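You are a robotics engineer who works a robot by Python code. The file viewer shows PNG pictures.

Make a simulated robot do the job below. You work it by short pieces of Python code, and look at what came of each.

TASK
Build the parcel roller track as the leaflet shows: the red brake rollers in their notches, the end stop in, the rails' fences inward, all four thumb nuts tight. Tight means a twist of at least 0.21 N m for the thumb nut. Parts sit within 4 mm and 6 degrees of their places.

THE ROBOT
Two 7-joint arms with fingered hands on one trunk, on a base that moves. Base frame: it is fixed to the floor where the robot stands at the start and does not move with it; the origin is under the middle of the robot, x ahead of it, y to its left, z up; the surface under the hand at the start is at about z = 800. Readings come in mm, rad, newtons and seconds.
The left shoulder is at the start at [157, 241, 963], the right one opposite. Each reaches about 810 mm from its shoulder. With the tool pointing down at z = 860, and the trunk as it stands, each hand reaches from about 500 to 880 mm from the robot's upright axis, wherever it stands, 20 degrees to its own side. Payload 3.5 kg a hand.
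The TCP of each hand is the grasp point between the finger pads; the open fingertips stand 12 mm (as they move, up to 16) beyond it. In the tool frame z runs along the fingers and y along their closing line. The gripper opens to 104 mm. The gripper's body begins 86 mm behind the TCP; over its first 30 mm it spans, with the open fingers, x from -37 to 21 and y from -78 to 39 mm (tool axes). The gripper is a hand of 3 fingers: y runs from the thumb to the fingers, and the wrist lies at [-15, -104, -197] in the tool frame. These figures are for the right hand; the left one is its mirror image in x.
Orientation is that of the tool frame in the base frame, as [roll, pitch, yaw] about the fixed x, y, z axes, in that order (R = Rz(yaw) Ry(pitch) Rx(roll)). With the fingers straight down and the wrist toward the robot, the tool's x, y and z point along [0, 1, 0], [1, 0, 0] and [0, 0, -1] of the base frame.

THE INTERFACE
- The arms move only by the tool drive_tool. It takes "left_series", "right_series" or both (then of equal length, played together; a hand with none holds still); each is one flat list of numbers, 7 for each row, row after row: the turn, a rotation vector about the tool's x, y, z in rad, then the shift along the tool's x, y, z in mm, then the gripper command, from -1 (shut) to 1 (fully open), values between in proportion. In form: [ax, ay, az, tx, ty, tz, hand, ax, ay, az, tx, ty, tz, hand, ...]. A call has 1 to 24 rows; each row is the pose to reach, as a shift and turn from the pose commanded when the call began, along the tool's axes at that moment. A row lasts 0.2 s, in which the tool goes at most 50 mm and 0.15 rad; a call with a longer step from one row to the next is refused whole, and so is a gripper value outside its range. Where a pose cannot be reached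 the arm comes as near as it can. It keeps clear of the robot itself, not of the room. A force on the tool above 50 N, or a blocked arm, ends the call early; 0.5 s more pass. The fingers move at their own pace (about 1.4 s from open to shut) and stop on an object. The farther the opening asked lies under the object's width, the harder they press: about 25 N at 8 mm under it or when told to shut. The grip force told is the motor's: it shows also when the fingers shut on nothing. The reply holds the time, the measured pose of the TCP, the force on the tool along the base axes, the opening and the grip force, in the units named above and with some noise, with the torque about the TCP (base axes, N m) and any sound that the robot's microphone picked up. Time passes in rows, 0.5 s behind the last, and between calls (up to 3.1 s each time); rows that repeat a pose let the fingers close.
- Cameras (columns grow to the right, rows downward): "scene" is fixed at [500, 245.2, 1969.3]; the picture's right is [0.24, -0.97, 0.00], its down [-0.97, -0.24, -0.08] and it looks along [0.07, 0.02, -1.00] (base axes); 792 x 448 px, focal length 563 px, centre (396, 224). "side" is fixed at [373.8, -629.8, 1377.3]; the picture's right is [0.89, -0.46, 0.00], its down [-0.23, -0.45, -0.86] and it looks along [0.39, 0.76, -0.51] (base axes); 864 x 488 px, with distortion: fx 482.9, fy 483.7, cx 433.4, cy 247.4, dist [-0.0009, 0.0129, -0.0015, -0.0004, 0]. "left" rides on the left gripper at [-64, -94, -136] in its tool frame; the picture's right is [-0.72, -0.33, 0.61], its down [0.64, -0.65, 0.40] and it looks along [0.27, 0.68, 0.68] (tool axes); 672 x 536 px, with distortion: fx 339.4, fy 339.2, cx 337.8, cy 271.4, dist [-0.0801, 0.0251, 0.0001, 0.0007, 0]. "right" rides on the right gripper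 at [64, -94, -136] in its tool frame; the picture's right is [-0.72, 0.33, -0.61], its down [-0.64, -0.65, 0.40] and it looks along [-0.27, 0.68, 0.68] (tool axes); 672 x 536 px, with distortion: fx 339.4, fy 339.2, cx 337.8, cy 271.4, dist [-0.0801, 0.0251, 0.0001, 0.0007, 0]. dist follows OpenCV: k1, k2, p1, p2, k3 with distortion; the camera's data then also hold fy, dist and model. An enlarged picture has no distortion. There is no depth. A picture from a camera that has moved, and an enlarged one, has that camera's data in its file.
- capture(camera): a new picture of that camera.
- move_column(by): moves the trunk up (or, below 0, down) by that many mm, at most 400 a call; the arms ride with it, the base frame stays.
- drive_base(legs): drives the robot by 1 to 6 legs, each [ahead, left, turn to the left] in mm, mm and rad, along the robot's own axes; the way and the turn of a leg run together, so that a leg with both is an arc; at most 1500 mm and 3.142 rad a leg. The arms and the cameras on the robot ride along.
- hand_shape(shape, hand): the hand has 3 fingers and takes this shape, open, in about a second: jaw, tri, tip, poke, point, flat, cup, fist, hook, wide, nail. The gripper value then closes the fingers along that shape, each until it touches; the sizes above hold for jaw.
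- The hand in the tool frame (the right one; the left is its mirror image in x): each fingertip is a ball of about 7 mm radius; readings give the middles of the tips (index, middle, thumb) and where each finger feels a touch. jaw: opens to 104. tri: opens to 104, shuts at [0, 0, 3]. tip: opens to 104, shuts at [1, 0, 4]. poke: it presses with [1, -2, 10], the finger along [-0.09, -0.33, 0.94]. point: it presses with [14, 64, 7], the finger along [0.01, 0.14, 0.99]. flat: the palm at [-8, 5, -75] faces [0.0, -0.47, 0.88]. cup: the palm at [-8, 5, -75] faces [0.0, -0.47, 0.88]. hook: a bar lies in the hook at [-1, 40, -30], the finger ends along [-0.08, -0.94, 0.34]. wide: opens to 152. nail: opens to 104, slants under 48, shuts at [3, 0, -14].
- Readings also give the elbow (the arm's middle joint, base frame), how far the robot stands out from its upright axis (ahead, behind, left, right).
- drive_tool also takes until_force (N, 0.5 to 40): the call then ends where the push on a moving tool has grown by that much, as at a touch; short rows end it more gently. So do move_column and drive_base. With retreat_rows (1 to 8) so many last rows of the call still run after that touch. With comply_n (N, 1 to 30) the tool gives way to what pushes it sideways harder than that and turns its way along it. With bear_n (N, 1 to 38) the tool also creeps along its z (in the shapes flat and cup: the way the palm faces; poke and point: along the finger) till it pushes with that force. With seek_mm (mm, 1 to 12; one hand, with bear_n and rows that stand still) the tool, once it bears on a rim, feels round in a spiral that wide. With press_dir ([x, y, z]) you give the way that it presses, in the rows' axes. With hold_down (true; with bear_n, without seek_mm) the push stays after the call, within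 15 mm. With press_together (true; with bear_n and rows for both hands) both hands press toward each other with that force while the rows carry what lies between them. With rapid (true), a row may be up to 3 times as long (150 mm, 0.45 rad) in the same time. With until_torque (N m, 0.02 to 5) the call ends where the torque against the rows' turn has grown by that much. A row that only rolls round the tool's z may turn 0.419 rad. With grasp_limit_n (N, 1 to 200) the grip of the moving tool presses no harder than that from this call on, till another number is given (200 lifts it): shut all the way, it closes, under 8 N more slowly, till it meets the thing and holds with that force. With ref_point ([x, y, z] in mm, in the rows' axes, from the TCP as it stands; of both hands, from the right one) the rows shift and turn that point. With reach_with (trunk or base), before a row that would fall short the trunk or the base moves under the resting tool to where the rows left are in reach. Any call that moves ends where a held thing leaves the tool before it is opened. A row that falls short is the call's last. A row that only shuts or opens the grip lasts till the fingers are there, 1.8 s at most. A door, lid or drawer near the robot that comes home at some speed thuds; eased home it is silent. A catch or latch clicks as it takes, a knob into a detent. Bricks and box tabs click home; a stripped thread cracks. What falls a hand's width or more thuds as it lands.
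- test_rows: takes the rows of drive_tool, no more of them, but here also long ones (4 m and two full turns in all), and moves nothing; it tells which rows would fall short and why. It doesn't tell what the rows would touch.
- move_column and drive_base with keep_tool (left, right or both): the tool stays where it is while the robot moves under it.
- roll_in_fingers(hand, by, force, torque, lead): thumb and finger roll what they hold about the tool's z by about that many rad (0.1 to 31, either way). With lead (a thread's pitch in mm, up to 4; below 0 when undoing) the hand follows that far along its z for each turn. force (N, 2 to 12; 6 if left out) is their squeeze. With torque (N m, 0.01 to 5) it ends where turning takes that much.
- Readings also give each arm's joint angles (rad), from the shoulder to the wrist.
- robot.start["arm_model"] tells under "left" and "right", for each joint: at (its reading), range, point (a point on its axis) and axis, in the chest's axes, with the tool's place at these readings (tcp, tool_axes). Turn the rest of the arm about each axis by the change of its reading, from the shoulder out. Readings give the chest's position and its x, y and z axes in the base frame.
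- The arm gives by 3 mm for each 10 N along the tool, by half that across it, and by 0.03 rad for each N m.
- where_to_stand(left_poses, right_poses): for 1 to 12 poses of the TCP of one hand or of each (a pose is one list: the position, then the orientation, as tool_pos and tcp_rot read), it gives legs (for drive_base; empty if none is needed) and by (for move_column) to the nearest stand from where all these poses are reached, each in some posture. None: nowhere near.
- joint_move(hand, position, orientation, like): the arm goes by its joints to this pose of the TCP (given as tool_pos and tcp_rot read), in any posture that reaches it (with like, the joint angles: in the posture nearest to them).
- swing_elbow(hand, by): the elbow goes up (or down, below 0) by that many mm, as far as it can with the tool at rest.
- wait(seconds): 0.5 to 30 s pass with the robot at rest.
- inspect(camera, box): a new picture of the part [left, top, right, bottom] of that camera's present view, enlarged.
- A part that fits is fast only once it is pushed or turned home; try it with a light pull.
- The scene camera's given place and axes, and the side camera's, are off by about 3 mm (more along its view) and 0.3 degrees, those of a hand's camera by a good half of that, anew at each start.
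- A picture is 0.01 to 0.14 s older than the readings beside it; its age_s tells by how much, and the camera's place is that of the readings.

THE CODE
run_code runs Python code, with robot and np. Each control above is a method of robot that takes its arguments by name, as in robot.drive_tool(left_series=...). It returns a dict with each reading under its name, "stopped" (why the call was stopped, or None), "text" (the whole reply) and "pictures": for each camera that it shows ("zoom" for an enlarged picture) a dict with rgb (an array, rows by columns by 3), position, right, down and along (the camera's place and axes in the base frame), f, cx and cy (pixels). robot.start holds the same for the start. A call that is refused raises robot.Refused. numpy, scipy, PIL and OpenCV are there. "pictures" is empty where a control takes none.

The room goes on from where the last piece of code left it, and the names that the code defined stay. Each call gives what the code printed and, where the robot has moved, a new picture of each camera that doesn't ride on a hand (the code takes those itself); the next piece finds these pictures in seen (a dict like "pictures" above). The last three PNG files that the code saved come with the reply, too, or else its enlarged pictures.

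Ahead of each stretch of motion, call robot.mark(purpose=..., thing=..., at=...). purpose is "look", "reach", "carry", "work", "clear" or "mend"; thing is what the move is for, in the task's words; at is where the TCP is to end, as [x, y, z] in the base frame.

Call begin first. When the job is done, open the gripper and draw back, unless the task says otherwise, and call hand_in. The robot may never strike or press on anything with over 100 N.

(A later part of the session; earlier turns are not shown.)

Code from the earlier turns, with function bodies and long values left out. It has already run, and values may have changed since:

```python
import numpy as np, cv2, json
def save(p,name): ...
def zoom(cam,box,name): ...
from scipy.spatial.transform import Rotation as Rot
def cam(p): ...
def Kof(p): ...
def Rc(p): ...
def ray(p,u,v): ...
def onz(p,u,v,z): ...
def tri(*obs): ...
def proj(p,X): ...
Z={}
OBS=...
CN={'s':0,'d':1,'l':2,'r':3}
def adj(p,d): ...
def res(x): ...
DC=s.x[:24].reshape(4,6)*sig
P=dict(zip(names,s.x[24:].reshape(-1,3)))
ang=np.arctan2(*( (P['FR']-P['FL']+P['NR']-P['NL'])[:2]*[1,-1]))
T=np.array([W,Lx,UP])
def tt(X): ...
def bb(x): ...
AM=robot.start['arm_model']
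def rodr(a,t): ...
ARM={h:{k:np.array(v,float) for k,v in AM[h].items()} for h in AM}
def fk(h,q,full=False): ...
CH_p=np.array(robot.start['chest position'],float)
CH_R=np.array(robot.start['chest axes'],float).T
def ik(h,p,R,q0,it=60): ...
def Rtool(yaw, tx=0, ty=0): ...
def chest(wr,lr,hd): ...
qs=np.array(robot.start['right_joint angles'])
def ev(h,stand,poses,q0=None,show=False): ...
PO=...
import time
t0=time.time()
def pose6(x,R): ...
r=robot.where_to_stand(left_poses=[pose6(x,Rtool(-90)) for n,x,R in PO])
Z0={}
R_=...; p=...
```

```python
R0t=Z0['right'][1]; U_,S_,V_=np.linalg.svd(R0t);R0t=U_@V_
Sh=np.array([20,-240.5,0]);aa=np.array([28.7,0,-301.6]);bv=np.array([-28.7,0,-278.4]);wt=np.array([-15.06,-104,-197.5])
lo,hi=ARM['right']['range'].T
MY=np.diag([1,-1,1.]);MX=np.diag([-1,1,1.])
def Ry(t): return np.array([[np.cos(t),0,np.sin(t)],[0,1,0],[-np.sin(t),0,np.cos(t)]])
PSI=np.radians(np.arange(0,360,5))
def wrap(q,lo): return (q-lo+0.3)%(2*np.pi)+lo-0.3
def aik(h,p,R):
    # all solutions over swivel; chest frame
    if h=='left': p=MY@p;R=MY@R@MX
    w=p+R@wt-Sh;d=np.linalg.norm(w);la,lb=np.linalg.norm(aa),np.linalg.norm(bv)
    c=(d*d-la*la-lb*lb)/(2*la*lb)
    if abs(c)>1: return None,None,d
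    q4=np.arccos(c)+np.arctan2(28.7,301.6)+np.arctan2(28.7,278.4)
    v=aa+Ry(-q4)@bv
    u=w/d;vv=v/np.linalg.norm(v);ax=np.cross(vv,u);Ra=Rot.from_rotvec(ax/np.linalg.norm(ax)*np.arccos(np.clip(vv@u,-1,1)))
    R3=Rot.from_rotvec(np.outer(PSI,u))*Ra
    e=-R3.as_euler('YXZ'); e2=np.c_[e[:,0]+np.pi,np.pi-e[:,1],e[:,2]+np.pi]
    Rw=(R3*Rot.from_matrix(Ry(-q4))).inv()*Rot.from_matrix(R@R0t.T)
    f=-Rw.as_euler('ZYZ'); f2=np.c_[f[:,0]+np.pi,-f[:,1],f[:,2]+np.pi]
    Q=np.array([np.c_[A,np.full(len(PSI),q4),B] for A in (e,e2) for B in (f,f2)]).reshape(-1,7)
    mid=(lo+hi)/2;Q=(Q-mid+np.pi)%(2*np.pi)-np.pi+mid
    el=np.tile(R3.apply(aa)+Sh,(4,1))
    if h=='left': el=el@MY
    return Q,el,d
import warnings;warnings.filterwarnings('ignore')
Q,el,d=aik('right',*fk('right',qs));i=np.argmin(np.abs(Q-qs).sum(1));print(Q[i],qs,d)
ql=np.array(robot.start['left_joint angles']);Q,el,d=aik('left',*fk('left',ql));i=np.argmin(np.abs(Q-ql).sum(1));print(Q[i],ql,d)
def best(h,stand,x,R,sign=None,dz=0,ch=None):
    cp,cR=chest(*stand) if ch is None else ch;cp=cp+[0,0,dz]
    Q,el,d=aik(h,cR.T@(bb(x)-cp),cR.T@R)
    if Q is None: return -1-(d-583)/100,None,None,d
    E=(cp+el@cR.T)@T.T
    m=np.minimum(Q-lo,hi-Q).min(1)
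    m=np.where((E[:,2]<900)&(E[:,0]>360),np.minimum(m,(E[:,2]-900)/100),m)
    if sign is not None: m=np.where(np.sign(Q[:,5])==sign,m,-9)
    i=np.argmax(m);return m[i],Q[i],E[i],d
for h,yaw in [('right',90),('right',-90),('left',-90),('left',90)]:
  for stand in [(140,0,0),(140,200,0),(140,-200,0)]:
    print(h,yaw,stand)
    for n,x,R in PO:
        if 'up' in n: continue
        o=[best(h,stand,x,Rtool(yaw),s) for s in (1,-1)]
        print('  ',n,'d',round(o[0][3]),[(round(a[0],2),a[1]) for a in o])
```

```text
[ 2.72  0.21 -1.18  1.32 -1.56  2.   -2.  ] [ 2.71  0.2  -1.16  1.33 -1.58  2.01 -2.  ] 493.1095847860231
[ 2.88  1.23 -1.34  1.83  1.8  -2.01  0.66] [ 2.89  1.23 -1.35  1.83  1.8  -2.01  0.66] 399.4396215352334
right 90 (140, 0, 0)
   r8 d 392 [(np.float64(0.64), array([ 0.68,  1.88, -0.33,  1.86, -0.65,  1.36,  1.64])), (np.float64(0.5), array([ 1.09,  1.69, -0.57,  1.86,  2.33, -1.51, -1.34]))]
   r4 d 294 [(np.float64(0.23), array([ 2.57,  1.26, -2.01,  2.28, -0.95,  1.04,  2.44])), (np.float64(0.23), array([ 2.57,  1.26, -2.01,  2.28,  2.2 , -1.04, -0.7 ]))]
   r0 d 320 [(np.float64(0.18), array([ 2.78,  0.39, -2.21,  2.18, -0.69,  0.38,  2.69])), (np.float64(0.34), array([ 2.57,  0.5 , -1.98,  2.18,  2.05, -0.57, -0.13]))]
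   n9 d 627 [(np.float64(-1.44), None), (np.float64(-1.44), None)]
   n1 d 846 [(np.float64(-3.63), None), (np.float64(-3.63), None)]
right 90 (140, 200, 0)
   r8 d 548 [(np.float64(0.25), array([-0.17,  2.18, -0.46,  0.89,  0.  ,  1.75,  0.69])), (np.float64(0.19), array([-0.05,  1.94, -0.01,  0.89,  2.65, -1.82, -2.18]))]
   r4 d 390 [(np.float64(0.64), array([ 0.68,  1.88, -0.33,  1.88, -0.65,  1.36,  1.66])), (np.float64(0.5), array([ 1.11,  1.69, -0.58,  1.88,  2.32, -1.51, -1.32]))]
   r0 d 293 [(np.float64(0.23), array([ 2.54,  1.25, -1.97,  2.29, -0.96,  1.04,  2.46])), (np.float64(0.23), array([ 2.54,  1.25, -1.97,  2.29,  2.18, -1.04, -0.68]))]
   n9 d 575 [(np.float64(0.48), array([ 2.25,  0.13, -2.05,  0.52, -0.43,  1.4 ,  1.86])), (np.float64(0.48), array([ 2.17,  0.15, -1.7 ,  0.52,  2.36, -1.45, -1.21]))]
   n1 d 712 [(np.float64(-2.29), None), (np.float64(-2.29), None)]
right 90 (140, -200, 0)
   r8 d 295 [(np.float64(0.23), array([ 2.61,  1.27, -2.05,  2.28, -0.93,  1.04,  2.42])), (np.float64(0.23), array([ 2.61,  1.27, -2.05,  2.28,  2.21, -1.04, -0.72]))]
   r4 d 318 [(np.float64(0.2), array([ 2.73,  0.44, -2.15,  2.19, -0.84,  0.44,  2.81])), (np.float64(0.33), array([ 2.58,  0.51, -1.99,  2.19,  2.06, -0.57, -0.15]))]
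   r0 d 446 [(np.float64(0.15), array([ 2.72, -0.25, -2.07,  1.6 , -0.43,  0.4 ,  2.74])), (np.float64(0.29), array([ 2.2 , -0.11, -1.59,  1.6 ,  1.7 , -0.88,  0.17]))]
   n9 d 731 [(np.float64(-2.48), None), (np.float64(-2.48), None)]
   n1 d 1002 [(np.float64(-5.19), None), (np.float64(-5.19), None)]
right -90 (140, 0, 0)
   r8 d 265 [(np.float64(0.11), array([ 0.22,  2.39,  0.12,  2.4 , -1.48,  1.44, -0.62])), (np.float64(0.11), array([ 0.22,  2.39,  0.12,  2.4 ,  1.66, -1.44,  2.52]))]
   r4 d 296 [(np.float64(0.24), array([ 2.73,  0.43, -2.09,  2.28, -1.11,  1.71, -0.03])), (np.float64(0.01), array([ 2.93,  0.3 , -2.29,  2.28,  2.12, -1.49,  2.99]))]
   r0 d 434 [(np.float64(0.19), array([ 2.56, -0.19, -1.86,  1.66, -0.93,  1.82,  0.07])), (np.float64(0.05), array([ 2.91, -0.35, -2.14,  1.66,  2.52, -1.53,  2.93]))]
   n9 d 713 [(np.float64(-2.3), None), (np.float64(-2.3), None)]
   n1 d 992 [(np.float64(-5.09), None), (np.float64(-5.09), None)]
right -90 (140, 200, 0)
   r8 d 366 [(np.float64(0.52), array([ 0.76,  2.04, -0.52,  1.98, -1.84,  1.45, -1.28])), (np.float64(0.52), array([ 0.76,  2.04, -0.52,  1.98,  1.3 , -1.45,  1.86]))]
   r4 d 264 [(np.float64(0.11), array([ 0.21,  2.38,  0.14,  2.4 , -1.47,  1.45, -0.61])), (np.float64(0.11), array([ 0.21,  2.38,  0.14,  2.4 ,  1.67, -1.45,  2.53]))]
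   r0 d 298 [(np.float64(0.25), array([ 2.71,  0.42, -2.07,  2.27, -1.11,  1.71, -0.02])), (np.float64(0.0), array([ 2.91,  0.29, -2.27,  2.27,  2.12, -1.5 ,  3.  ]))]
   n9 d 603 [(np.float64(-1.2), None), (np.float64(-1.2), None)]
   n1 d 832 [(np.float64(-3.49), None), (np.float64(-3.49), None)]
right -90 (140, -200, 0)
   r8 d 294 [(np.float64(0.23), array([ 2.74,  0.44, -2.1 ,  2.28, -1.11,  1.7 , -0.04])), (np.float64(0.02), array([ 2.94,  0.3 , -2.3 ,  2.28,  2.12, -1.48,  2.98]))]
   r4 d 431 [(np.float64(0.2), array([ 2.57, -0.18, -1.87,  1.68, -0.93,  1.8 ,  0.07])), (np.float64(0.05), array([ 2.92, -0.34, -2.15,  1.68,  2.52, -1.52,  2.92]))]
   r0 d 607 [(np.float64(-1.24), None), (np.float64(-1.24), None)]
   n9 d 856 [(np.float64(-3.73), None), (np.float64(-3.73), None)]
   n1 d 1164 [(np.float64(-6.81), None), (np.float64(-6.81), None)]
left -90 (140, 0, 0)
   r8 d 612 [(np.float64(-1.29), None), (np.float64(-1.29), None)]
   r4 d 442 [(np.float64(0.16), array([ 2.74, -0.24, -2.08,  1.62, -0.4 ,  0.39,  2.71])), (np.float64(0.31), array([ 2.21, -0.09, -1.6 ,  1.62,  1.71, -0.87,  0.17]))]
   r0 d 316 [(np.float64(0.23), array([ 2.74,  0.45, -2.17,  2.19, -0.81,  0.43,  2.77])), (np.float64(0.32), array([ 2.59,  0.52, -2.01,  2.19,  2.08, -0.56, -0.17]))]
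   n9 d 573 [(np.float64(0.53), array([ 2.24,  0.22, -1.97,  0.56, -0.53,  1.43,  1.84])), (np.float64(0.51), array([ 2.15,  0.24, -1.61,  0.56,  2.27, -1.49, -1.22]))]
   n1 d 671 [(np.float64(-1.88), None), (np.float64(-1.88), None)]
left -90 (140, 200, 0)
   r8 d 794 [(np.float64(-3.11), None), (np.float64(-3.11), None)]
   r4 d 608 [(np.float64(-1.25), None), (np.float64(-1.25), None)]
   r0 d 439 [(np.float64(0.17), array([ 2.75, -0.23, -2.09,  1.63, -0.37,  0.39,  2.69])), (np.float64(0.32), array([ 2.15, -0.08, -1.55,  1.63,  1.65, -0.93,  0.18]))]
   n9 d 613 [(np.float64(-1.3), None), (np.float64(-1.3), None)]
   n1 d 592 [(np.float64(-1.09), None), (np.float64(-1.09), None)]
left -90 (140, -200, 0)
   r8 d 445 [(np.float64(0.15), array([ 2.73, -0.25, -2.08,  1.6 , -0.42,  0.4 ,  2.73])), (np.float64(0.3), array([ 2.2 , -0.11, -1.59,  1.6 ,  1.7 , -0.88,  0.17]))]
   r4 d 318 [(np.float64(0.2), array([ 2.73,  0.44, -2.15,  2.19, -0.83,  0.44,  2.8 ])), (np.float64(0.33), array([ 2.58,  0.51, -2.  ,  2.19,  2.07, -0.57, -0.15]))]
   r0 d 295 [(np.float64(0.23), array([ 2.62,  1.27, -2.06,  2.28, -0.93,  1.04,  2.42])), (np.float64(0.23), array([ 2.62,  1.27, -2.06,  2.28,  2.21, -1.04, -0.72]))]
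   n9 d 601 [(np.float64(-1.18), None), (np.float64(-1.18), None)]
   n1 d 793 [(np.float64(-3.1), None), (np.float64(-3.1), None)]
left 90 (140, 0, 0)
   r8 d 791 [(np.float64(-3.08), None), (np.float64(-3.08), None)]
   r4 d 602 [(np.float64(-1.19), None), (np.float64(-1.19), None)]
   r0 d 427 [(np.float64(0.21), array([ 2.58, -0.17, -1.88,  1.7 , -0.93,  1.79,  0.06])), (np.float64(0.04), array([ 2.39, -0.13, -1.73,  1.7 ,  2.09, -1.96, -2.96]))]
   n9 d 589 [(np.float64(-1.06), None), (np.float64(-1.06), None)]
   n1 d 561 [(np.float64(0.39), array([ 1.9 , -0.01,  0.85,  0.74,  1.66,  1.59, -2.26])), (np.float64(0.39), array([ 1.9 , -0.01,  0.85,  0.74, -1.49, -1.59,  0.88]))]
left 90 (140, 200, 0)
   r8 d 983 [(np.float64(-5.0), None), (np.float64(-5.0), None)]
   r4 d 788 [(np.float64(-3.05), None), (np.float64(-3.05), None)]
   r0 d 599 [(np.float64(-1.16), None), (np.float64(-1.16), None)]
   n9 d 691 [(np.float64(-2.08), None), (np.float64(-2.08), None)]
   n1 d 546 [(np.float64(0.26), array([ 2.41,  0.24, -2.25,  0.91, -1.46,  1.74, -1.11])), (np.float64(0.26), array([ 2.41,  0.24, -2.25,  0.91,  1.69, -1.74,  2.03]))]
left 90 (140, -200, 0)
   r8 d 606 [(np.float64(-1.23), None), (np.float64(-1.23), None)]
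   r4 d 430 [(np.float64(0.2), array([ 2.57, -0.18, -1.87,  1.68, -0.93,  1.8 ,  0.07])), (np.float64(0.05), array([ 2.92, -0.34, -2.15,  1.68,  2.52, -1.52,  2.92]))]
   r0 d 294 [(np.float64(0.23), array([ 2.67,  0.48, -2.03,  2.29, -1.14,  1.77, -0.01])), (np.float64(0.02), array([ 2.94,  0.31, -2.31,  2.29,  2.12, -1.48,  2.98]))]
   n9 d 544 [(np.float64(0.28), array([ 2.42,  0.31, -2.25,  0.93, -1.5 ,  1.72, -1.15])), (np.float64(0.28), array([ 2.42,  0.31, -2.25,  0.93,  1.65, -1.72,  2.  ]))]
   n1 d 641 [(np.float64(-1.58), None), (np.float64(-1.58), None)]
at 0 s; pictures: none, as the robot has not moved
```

```python
ROL=[[564.4,5.3],[563.9,-45.7],[563.5,-96.7],[563.2,-147.7],[562.9,-198.8],[562.6,-249.8],[562.2,-300.8],[561.9,-351.8],[561.6,-402.8]]
NOT=[302.4+46*(4-k) for k in range(9)]
tasks=[('r8',[562,-403,826],-90),('r8u',[562,-403,900],-90),('r6',[562,-301,826],-90),('r4',[563,-199,826],-90),('r0',[564,5,826],-90),('r0u',[564,5,920],-90),('n9u',[847,118,900],-90),('n5u',[847,302,900],-90),('n3u',[847,394,900],-90),('n1',[847,486,860],-90),('n1u',[847,486,900],-90),
('es',[825,-202,870],0),('esu',[825,-202,910],0),('esP',[847,84,930],-90),('rlF',[803,-221,832],0),('rlN',[696,-168,832],4),('rPN',[762,303,930],0),('rPF',[932,303,930],0),('sp4',[755,-316,812],-45),('nu3',[726,-419,815],-70),('sFL',[943,464,905],25),('sNR',[751,142,905],0)]
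print(' '*18+' '.join('%5s'%t[0] for t in tasks))
for hd in (-17.8,-30,-40):
  for lr in (-120,-60,0,60,120,180,240):
    print('%4d %4d %6.1f  '%(150,lr,hd),' '.join('%5.2f'%best('left',(150,lr,hd),x,Rtool(y),-1)[0] for n,x,y in tasks))
```

```text
r8   r8u    r6    r4    r0   r0u   n9u   n5u   n3u    n1   n1u    es   esu   esP   rlF   rlN   rPN   rPF   sp4   nu3   sFL   sNR
 150 -120  -17.8    0.49  0.49  0.40  0.11 -0.06  0.10  0.43 -1.30 -1.86 -2.43 -2.50  0.55  0.49  0.42  0.58  0.33  0.64  0.62  0.76  0.46 -1.32  0.34
 150  -60  -17.8    0.30  0.29  0.61  0.27 -0.07  0.09  0.50  0.09 -1.49 -2.01 -2.07  0.56  0.52  0.50  0.59  0.47  0.61  0.62  0.55  0.21  0.33  0.29
 150    0  -17.8    0.07  0.05  0.44  0.46 -0.03  0.13  0.56  0.32 -1.15 -1.61 -1.68  0.46  0.44  0.56  0.42  0.48  0.49  0.62  0.33 -1.17  0.75  0.29
 150   60  -17.8   -0.32 -1.10  0.23  0.57  0.07  0.21  0.62  0.42  0.23 -1.25 -1.32  0.19  0.14  0.61  0.16  0.36  0.41  0.61  0.01 -1.67  0.61  0.33
 150  120  -17.8   -1.54 -1.65 -0.01  0.38  0.21  0.34  0.66  0.49  0.37  0.21 -1.00 -1.26 -1.34  0.64 -1.24  0.15  0.37  0.60 -1.40 -2.20  0.58  0.41
 150  180  -17.8   -2.11 -2.21 -1.15  0.17  0.38  0.51  0.70  0.56  0.47  0.39  0.32 -1.75 -1.82  0.67 -1.75 -0.15  0.38  0.60 -1.92 -2.73  0.53  0.43
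 150  240  -17.8   -2.68 -2.78 -1.71 -0.10  0.59  0.63  0.72  0.62  0.55  0.47  0.41 -2.26 -2.33  0.60 -2.27 -1.42  0.37  0.59 -2.45 -3.27  0.52  0.44
 150 -120  -30.0    0.50  0.58  0.15 -0.09 -0.10  0.07  0.41 -1.35 -1.98 -2.60 -2.67  0.45  0.40  0.39  0.51  0.10  0.46  0.75  0.58  0.86 -1.41  0.31
 150  -60  -30.0    0.64  0.63  0.35  0.04 -0.18  0.00  0.49  0.03 -1.56 -2.15 -2.21  0.48  0.44  0.47  0.52  0.26  0.47  0.76  0.77  0.65 -1.02  0.22
 150    0  -30.0    0.45  0.43  0.57  0.21 -0.19 -0.01  0.56  0.29 -1.18 -1.71 -1.78  0.52  0.48  0.53  0.55  0.41  0.48  0.73  0.74  0.41  0.77  0.17
 150   60  -30.0    0.23  0.20  0.58  0.41 -0.13  0.04  0.62  0.40  0.19 -1.31 -1.38  0.56  0.51  0.54  0.57  0.46  0.36  0.71  0.52 -1.07  0.76  0.17
 150  120  -30.0   -0.12 -1.08  0.39  0.64 -0.01  0.14  0.64  0.48  0.33  0.16 -1.01  0.41  0.37  0.59  0.37  0.45  0.29  0.68  0.24 -1.59  0.72  0.23
 150  180  -30.0   -1.52 -1.64  0.16  0.53  0.14  0.28  0.68  0.55  0.43  0.35  0.28 -1.15 -1.23  0.64 -1.14  0.30  0.26  0.61 -1.31 -2.12  0.69  0.32
 150  240  -30.0   -2.10 -2.21 -1.12  0.33  0.33  0.46  0.71  0.62  0.51  0.45  0.39 -1.65 -1.73  0.68 -1.67  0.02  0.27  0.52 -1.85 -2.67  0.63  0.36
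 150 -120  -40.0    0.29  0.38 -0.02 -0.22 -0.05  0.11  0.34 -1.53 -2.20 -2.87 -2.93  0.45  0.47  0.35  0.37 -0.06  0.30  0.70  0.39  0.68 -1.61  0.36
 150  -60  -40.0    0.51  0.60  0.15 -0.12 -0.18 -0.00  0.43 -1.13 -1.76 -2.39 -2.45  0.39  0.35  0.43  0.46  0.08  0.34  0.68  0.56  0.89 -1.18  0.23
 150    0  -40.0    0.74  0.72  0.35  0.03 -0.25 -0.06  0.51  0.21 -1.34 -1.92 -1.99  0.43  0.39  0.50  0.49  0.26  0.38  0.68  0.76  0.78  0.70  0.14
 150   60  -40.0    0.56  0.53  0.58  0.21 -0.24 -0.05  0.58  0.33  0.06 -1.49 -1.56  0.49  0.44  0.56  0.52  0.38  0.39  0.68  0.79  0.54  0.70  0.11
 150  120  -40.0    0.34  0.30  0.69  0.42 -0.16  0.01  0.65  0.42  0.28 -1.08 -1.16  0.54  0.49  0.62  0.56  0.42  0.28  0.67  0.65 -1.09  0.70  0.12
 150  180  -40.0   -1.03 -1.15  0.50  0.66 -0.03  0.13  0.69  0.50  0.39  0.27  0.19  0.51  0.48  0.58  0.48  0.48  0.22  0.68  0.36 -1.62  0.72  0.19
 150  240  -40.0   -1.61 -1.72  0.26  0.64  0.14  0.28  0.65  0.57  0.48  0.39  0.33 -1.16 -1.25  0.65 -1.17  0.38  0.19  0.64 -1.35 -2.17  0.64  0.30
at 0 s; pictures: none, as the robot has not moved
```

```python
from scipy.spatial.transform import Slerp
ST={'r':robot.start}
GV={'left':1.0,'right':1.0}
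def upd(r):
    if 'left_tool_pos' in r: ST['r']=r
    return r
def cur(h='left'):
    r=ST['r'];return np.array(r[h+'_tool_pos'],float),Rot.from_euler('xyz',r[h+'_tcp_rot']).as_matrix()
def gv(wd): return float(np.clip(wd/52.-1,-1,1))
def ypr(R):
    M=T@R; y=M[:,1]; yaw=np.degrees(np.arctan2(y[1],y[0])); e=Rot.from_matrix(Rtool(yaw).T@R).as_rotvec(degrees=True); return np.array([yaw,e[0],e[1]])
def rep(r=None,h='left'):
    r=r or ST['r'];p=np.array(r[h+'_tool_pos']);R=Rot.from_euler('xyz',r[h+'_tcp_rot']).as_matrix()
    print('t',r['time'],h,'pos',tt(p),'yaw/tilt',ypr(R),'F',tt(r[h+'_ft_force']),'M',tt(r[h+'_wrist_torque']),'w',r[h+'_grip_width'],'gf',r[h+'_finger_force'],'stop',r['stopped'])
    print('   q',r[h+'_joint angles'],'elbow',tt(r[h+'_elbow']),'tips',r[h+'_fingertips'])
    ex=[l for l in r['text'].split('\n') if not l.startswith(('left_','right_','time','trunk travel','robot x','stands out','chest '))or 'touch' in l or 'mean' in l]
    if ex: print('  ',ex)
def path(h,wps,v=42,om=0.125,n=None,acc=14,vend=None):
    # wps: (table xyz or None, R or None, grip value or None, blend mm)
    p0,R0=cur(h);Ps=[p0];Rs=[R0];Gs=[GV[h]];Bs=[0]
    for w in wps:
        w=list(w)+[None]*(4-len(w))
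        Ps.append(Ps[-1] if w[0] is None else bb(w[0]));Rs.append(Rs[-1] if w[1] is None else w[1]);Gs.append(Gs[-1] if w[2] is None else w[2]);Bs.append(w[3] or 0)
    Ps=np.array(Ps);m=len(Ps)-1;Ls=np.maximum(np.linalg.norm(np.diff(Ps,axis=0),axis=1),1e-6)
    u=np.linspace(0,m,m*300+1);pos=np.array([np.interp(u,np.arange(m+1),Ps[:,k]) for k in range(3)]).T
    for i in range(1,m):
        if Bs[i]>0:
            a=min(Bs[i]/Ls[i-1],0.5 if i>1 else 0.9);b=min(Bs[i]/Ls[i],0.5 if i<m-1 else 0.9)
            A=Ps[i]+a*(Ps[i-1]-Ps[i]);B=Ps[i]+b*(Ps[i+1]-Ps[i]);k=(u>=i-a)&(u<=i+b);t=((u[k]-i+a)/(a+b))[:,None]
            pos[k]=(1-t)**2*A+2*t*(1-t)*Ps[i]+t*t*B
    rs=Slerp(np.arange(m+1),Rot.from_matrix(Rs))(u);g=np.interp(u,np.arange(m+1),Gs)
    ds=np.maximum(np.linalg.norm(np.diff(pos,axis=0),axis=1),(rs[1:]*rs[:-1].inv()).magnitude()*v/om);ds=np.maximum(ds,np.abs(np.diff(g))*v/0.3)+1e-9
    s=np.r_[0,np.cumsum(ds)];sm=(s[1:]+s[:-1])/2
    vel=np.minimum(v,np.minimum(np.sqrt(2*acc*sm+9),np.sqrt(2*(vend or acc)*(s[-1]-sm)+2)))
    tm=np.r_[0,np.cumsum(ds/vel)];N=max(int(np.ceil(tm[-1])),n or 1)
    uu=np.interp(np.arange(1,N+1)*tm[-1]/N,tm,u)
    PP=np.array([np.interp(uu,u,pos[:,k]) for k in range(3)]).T;RR=Slerp(np.arange(m+1),Rot.from_matrix(Rs))(np.clip(uu,0,m)).as_matrix();GG=np.interp(uu,u,g)
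    return [(PP[i],RR[i],GG[i]) for i in range(N)]
def rows(h,pl,ref=None):
    p0,R0=ref or cur(h);out=[]
    for p,R,g in pl: out+=list(Rot.from_matrix(R0.T@R).as_rotvec())+list(R0.T@(p-p0))+[g]
    return [float(x) for x in out]
def play(pl,h='left',quiet=False,**kw):
    ref=cur(h)
    while pl:
        c,pl=pl[:24],pl[24:]
        r=upd(robot.drive_tool(**{h+'_series':rows(h,c,ref)},**kw));GV[h]=float(c[-1][2]);ref=c[-1][:2]
        if r['stopped']: break
    if not quiet: rep(r,h)
    return r
def test(pl,h='left'):
    print(len(pl),robot.test_rows(**{h+'_series':rows(h,pl[:24])})['text'])
def mark(purpose,thing,x): robot.mark(purpose=purpose,thing=thing,at=[float(v) for v in bb(x)])
def stand():
    x,y,hd=ST['r']['robot x, y, heading'];return tt([x,y,0])[0],tt([x,y,0])[1],np.degrees(hd-ang)
def leg(wr,lr,hd):
    x,y,h0=ST['r']['robot x, y, heading'];d=Rot.from_euler('z',-h0).apply(bb([wr,lr,0])-[x,y,0]);return [float(d[0]),float(d[1]),float(ang+np.radians(hd)-h0)]
print(robot.where_to_stand(left_poses=[pose6(x,Rtool(-90)) for x in [[564,5,826],[563,-199,826],[563,-199,900],[847,486,860],[847,486,900],[847,394,900]]])['text'])
print(leg(150,185,-17.8))
```

```text
legs: [[150.0, 300.0, 0.0], [0.0, 0.0, -0.262]]
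by: 100.0
[84.15833681970672, 225.3622437752288, -0.0004169710142125638]
at 0 s; pictures: scene, side
```

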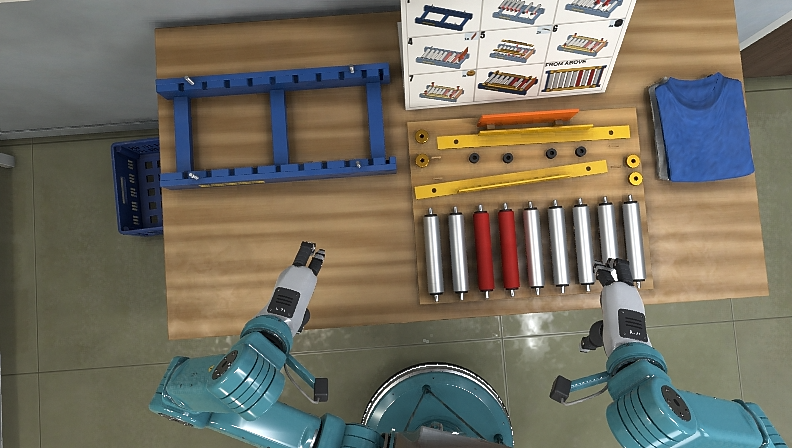

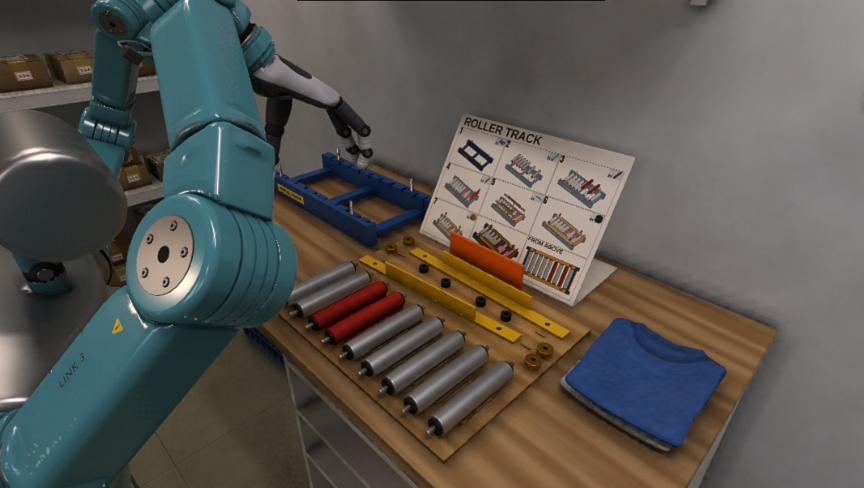

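```python
def virt(st):
    # map poses at stand st to equivalent poses at the present stand
    x,y,h0=ST['r']['robot x, y, heading'];Rz=Rot.from_euler('z',h0-(ang+np.radians(st[2]))).as_matrix()
    return lambda X,R:(Rz@(bb(X)-bb([st[0],st[1],0]))+[x,y,0],Rz@R)
B=(150,185,-17.8);f=virt(B)
def vpose(f,X,R): p,R=f(X,R);return [float(v) for v in np.r_[p,Rot.from_matrix(R).as_euler('xyz')]]
for X in [[564,5,826],[564,-46,826],[563,-199,826],[563,-199,900],[847,486,860],[847,486,900],[847,394,900]]:
    print(X,robot.where_to_stand(left_poses=[vpose(f,X,Rtool(-90))])['text'].replace('\n',' '))
Rr=Rot.from_euler('z',-0.95).as_matrix()@cur('right')[1]
park=(np.array([260,-500,960.]),Rr)
seq=[[564,5,900],[564,5,826],[564,5,900],[847,486,905],[847,486,858],[847,486,905],[564,-46,900],[564,-46,826],[564,-46,900],[563,-199,900],[563,-199,826]]
pl=[(*cur('left'),1)]+[(*f(X,Rtool(-90)),0) for X in seq]
r=robot.test_rows(left_series=rows('left',pl),right_series=rows('right',[(*park,1)]*len(pl)));print(r['text'])
```

```text
[564, 5, 826] legs: [] by: 0.0
[564, -46, 826] legs: [] by: 0.0
[563, -199, 826] legs: [[75.0, 0.0, 0.0]] by: 0.0
[563, -199, 900] legs: [[0.0, 0.0, -0.262]] by: 0.0
[847, 486, 860] legs: [[75.0, 75.0, 0.0]] by: 0.0
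[847, 486, 900] legs: [[75.0, 75.0, 0.0]] by: 0.0
[847, 394, 900] legs: [[75.0, 0.0, 0.0]] by: 0.0
right hand would fall short: row 1, 2, 3, 4, 5, 6, 7, 8, 9, 10, 11, 12 (row 1: joint 1, 6 at its end (1 is at the shoulder); short by 348.0 mm and 0.593 rad; another posture of the arm reaches the last pose; with reach_with the robot looks for a place from which the rows are in reach)
left fingertips at the last pose, as now bent (base frame): [[525.0, -300.0, 823.0], [541.0, -296.0, 822.0], [494.0, -187.0, 824.0]]
right fingertips at the last pose, as now bent (base frame): [[298.0, -544.0, 957.0], [285.0, -554.0, 956.0], [225.0, -452.0, 958.0]]
at 0 s; pictures: scene, side
```

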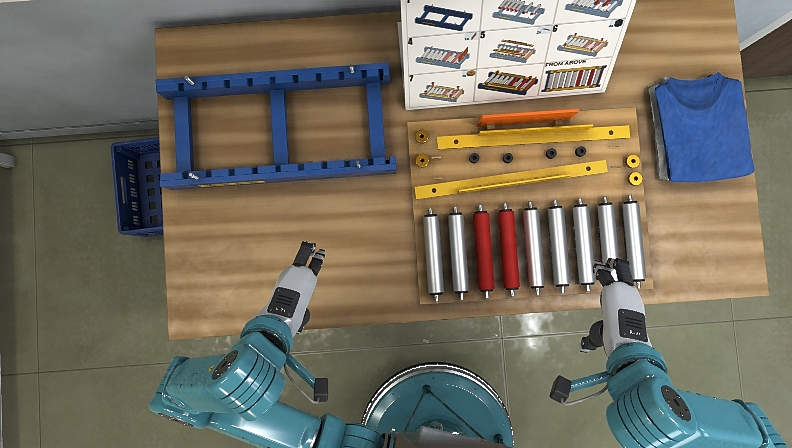

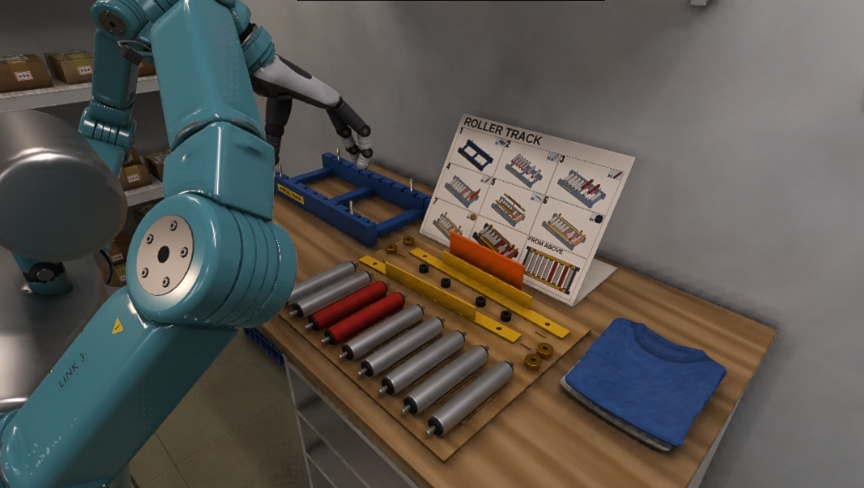

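```python
pr,Rr0=cur('right')
for name,ws in [('a',[([520,-120,1020],-0.1,0),([300,-520,940],-0.7,0)]),
                ('b',[([500,-200,1060],0,0.3),([300,-560,960],-0.5,0.5)]),
                ('c',[([330,-540,960],-0.4,0.4)]),
                ('d',[([520,-300,1040],-0.3,0.3),([300,-600,930],-0.9,0.4)])]:
    pl=[(np.array(p,float),Rot.from_euler('z',a).as_matrix()@Rr0@Rot.from_rotvec([-t,0,0]).as_matrix(),1) for p,a,t in ws]
    print(name,pl[-1][1][:,2],robot.test_rows(right_series=rows('right',pl))['text'])
```

```text
a [ 0. -0. -1.] right hand would fall short: row 2 (row 2: joint 1, 6 at its end (1 is at the shoulder); short by 193.0 mm and 0.262 rad; another posture of the arm reaches the last pose; with reach_with the robot looks for a place from which the rows are in reach)
right fingertips at the last pose, as now bent (base frame): [[348.0, -553.0, 937.0], [337.0, -566.0, 936.0], [254.0, -482.0, 938.0]]
b [ 0.42 -0.23 -0.88] right hand would fall short: row 2 (row 2: joint 4 at its end (1 is at the shoulder); short by 235.0 mm and 0.314 rad; another posture of the arm reaches the last pose; with reach_with the robot looks for a place from which the rows are in reach)
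right fingertips at the last pose, as now bent (base frame): [[348.0, -580.0, 985.0], [341.0, -595.0, 985.0], [255.0, -536.0, 930.0]]
c [ 0.36 -0.15 -0.92] every row is in reach
right fingertips at the last pose, as now bent (base frame): [[382.0, -556.0, 980.0], [377.0, -572.0, 979.0], [280.0, -519.0, 935.0]]
d [ 0.24 -0.31 -0.92] every row is in reach
right fingertips at the last pose, as now bent (base frame): [[338.0, -639.0, 950.0], [325.0, -651.0, 949.0], [266.0, -558.0, 905.0]]
at 0 s; pictures: scene, side
```

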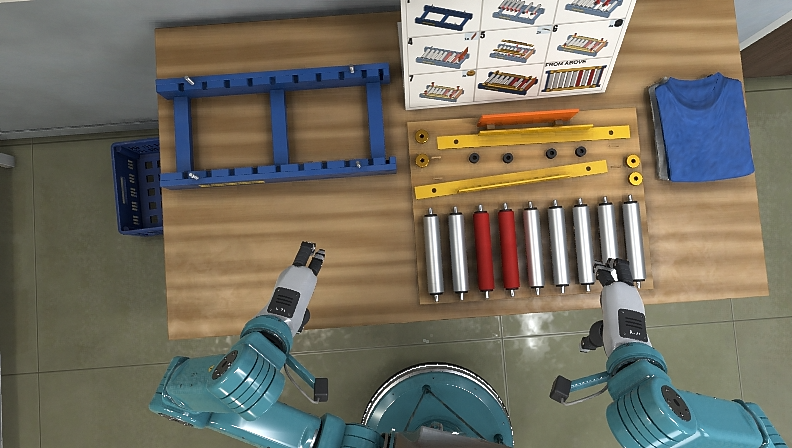

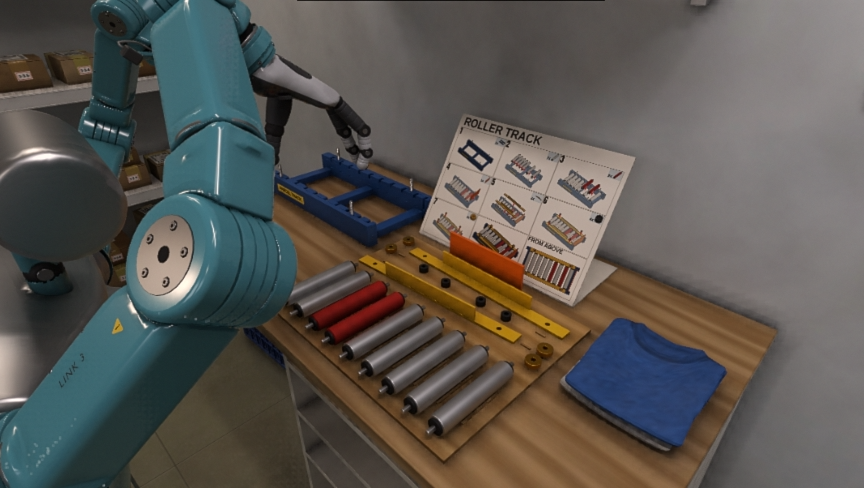

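```python
mark('reach','first steel roller',[564.4,5.3,826])
r=upd(robot.drive_base(legs=[[86,222,0]]));rep(r);rep(r,'right');print(stand(),r['chest position'],r['stands out'])
L1=robot.capture(camera='left')['pictures']['left'];save(L1,'a.png')
```

```text
t 2.0 left pos [ 668.04  404.99 1097.  ] yaw/tilt [-17.59  -0.03   0.06] F [-0.89  0.81  0.  ] M [ 0.02 -0.02  0.  ] w 103.4 gf 0.0 stop None
   q [2.887, 1.232, -1.346, 1.833, 1.801, -2.011, 0.661] elbow [ 522.28  605.14 1065.7 ] tips [[-5.8, 58.2, 2.9], [10.7, 58.9, 3.3], [-0.4, -59.3, 1.6]]
t 2.0 right pos [ 620.18  -12.22 1150.2 ] yaw/tilt [-17.48   0.09   0.06] F [-0.35  0.22  0.1 ] M [0.02 0.02 0.01] w 103.8 gf 0.0 stop None
   q [2.71, 0.201, -1.161, 1.328, -1.58, 2.009, -1.998] elbow [ 418.98 -188.41 1174.8 ] tips [[5.1, 58.1, 2.9], [-10.8, 59.0, 3.7], [0.4, -59.2, 2.6]]
(np.float64(147.85957012160006), np.float64(183.10053938603141), np.float64(-17.31774308460167)) [223.9, 219.9, 971.6] [585.0, 240.0, 583.0, 348.0]
at 2 s; pictures: scene, side, a.png
```

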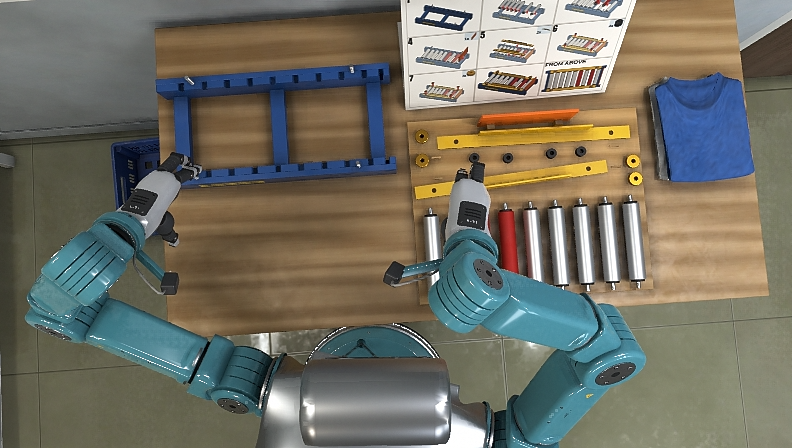

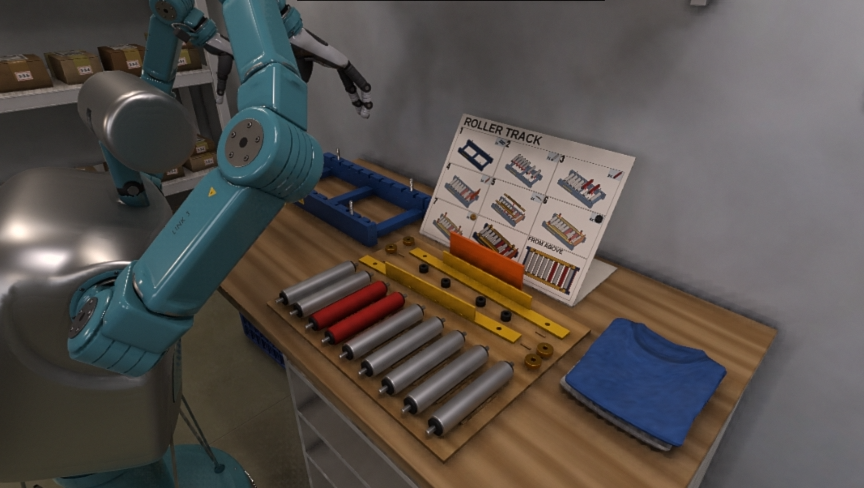

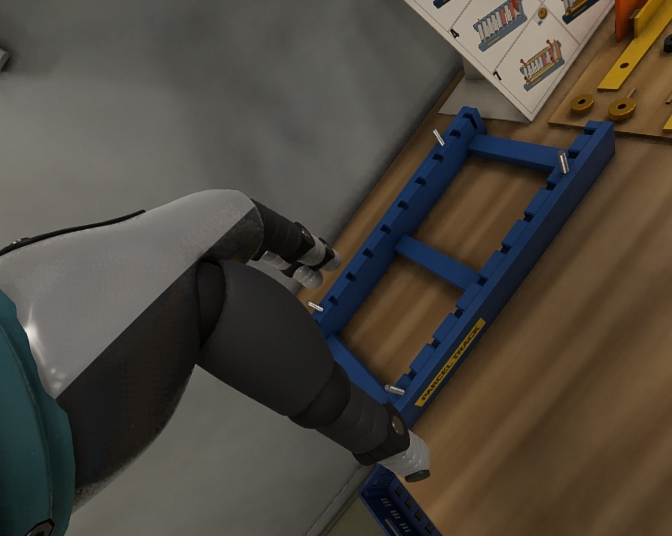

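```python
Z['lE']=zoom('left',[530,70,650,190],'a.png')
Z['lF']=zoom('left',[285,290,435,410],'b.png')
Z['lG']=zoom('left',[400,85,512,175],'c.png')
C={k:adj(Z[k],DC[CN[k[0]]]) for k in Z}
for c,ns in [('lE',['nut1','nut2','NR','cNRt','hFL']),('lF',['FL','NL']),('lG',['FR'])]:
    for n in ns: print(c,n,proj(C[c],P[n])[0])
```

```text
lE nut1 [296.37 153.62]
lE nut2 [476.87 169.19]
lE NR [195.18 378.71]
lE cNRt [437.58 239.1 ]
lE hFL [493.57 -11.5 ]
lF FL [102.91  57.67]
lF NL [453.89 436.06]
lG FR [197.13 281.35]
at 2 s; pictures: a.png, b.png, c.png
```

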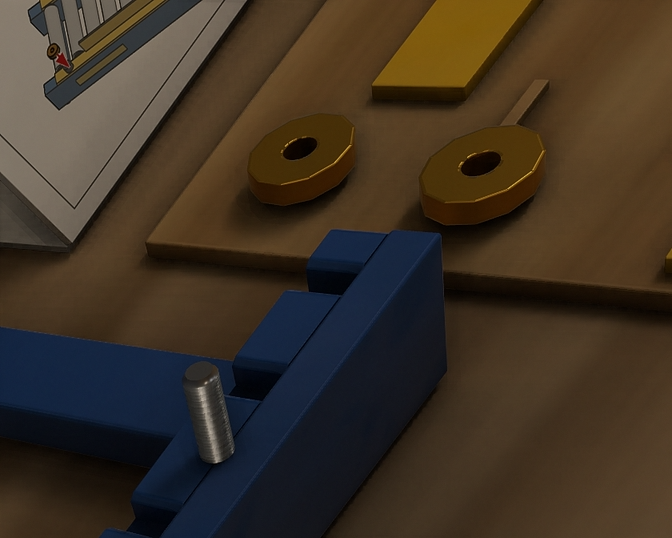

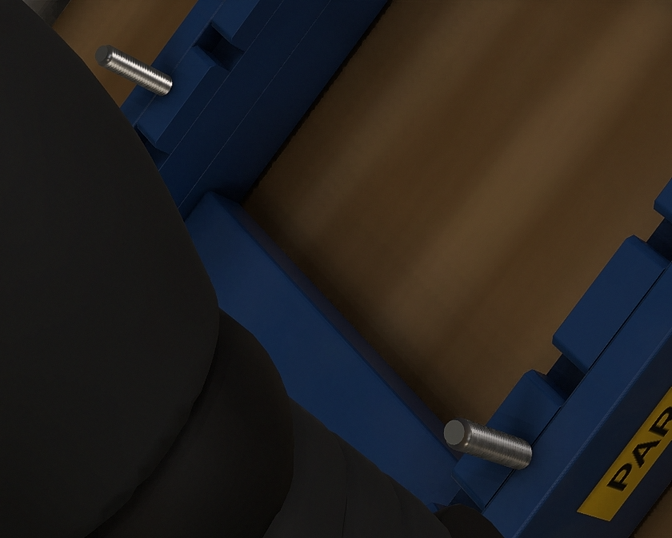

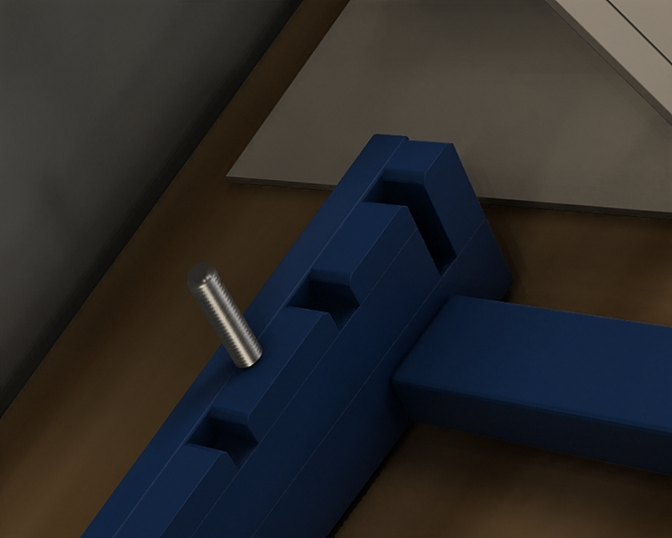

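```python
for n,o in [('nut1',('lE',299,147)),('nut2',('lE',480,163)),('NR',('lE',200,372)),('cNRt',('lE',440,234)),('bFL',('lE',146,243)),('FL',('lF',103,55)),('NL',('lF',455,432)),('FR',('lG',200,274))]: OBS[n].append(o)
x,y,h0=ST['r']['robot x, y, heading'];Rb=Rot.from_euler('z',h0).as_matrix()
pr,Rr1=cur('right')
wr=[(tt(Rb@np.array(p,float)+[x,y,0]),Rot.from_euler('z',a).as_matrix()@Rr1@Rot.from_rotvec([-t,0,0]).as_matrix(),None,b) for p,a,t,b in [([520,-300,1040],-0.3,0.3,120),([300,-600,930],-0.9,0.4,0)]]
plr=path('right',wr,v=44)
pll=path('left',[([600,120,960],Rtool(-75),gv(50),100),([564.4,5.3,880],Rtool(-90),gv(38))],n=len(plr))
print(len(plr),len(pll))
t=robot.test_rows(left_series=rows('left',pll),right_series=rows('right',plr));print(t['text'])
if t['text'].startswith('every row'):
    mark('reach','first steel roller',[564.4,5.3,826])
    r=upd(robot.drive_tool(left_series=rows('left',pll),right_series=rows('right',plr)));GV['left']=gv(38);rep(r);rep(r,'right');print(r['chest position'])
    L2=robot.capture(camera='left')['pictures']['left'];save(L2,'a.png')
```

```text
18 18
every row is in reach
left fingertips at the last pose, as now bent (base frame): [[548.0, 121.0, 878.0], [564.0, 125.0, 877.0], [518.0, 234.0, 879.0]]
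right fingertips at the last pose, as now bent (base frame): [[427.0, -416.0, 950.0], [414.0, -428.0, 950.0], [355.0, -336.0, 905.0]]
t 6.1 left pos [565.26   5.49 880.3 ] yaw/tilt [-89.84   0.15  -0.23] F [-0.54 -0.04  0.  ] M [-0.01 -0.01  0.04] w 39.3 gf 0.1 stop None
   q [2.227, 0.424, -1.438, 2.053, 1.63, -1.079, 0.456] elbow [ 662.52  375.99 1044.9 ] tips [[-5.5, 26.0, 4.0], [11.1, 26.6, 3.2], [-0.1, -26.7, 3.3]]
   ["left joints allow a turn about the tool's z of: [2.967, -2.967]", "right joints allow a turn about the tool's z of: [5.585, -0.349]"]
t 6.1 right pos [ 252.95 -477.31  929.9 ] yaw/tilt [-68.84 -23.01   0.06] F [-0.59 -0.54  0.5 ] M [ 0.03 -0.02  0.01] w 103.8 gf 0.1 stop None
   q [2.457, 2.374, -1.21, 2.433, -2.058, 1.559, -2.45] elbow [ -14.88 -257.03  879.7 ] tips [[5.1, 58.1, 2.9], [-10.8, 59.0, 3.7], [0.4, -59.2, 2.6]]
   ["left joints allow a turn about the tool's z of: [2.967, -2.967]", "right joints allow a turn about the tool's z of: [5.585, -0.349]"]
[222.9, 219.9, 971.6]
at 6 s; pictures: scene, side, a.png
```

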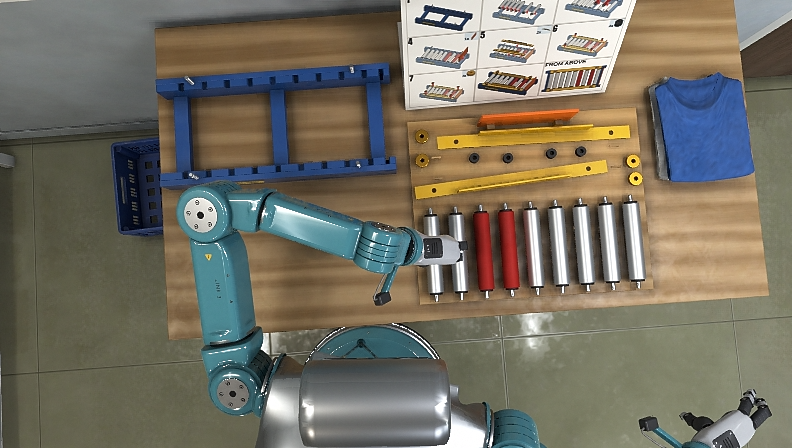

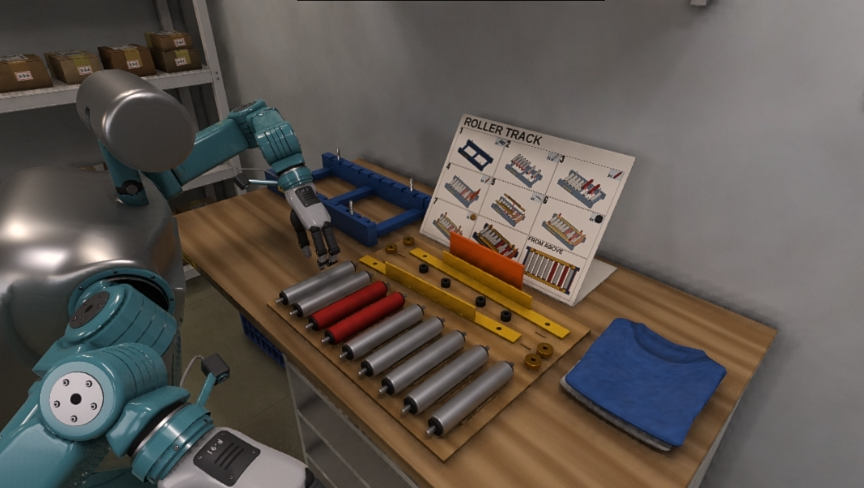

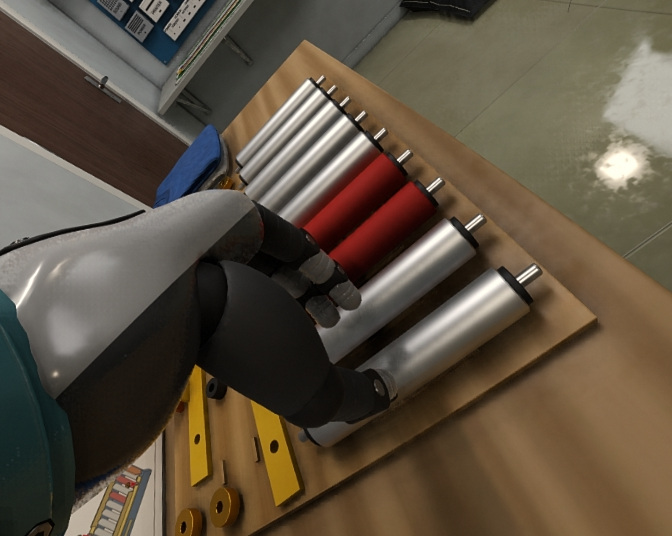

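```python
Z['lH']=zoom('left',[160,415,310,535],'a.png')
Z['lI']=zoom('left',[440,200,615,340],'b.png')
Z['lJ']=zoom('left',[300,60,460,210],'c.png')
C={k:adj(Z[k],DC[CN[k[0]]]) for k in Z}
for c,ns in [('lH',['nut1','nut2','hNL','hFL'])]:
    for n in ns: print(c,n,proj(C[c],P[n])[0])
for k in range(9): print(k,proj(C['lI' if k<2 else 'lJ'],bb([ROL[k][0]-94.5,ROL[k][1]+0.5,822.7]))[0])
```

```text
lH nut1 [112.32 498.93]
lH nut2 [270.92 403.2 ]
lH hNL [506.96 135.05]
lH hFL [185.96 110.07]
0 [357.77 261.78]
1 [154.07  77.41]
2 [542.14 433.42]
3 [434.32 336.9 ]
4 [349.4  260.89]
5 [281.03 199.68]
6 [224.91 149.03]
7 [177.68 106.78]
8 [137.52  70.86]
at 6 s; pictures: a.png, b.png, c.png
```

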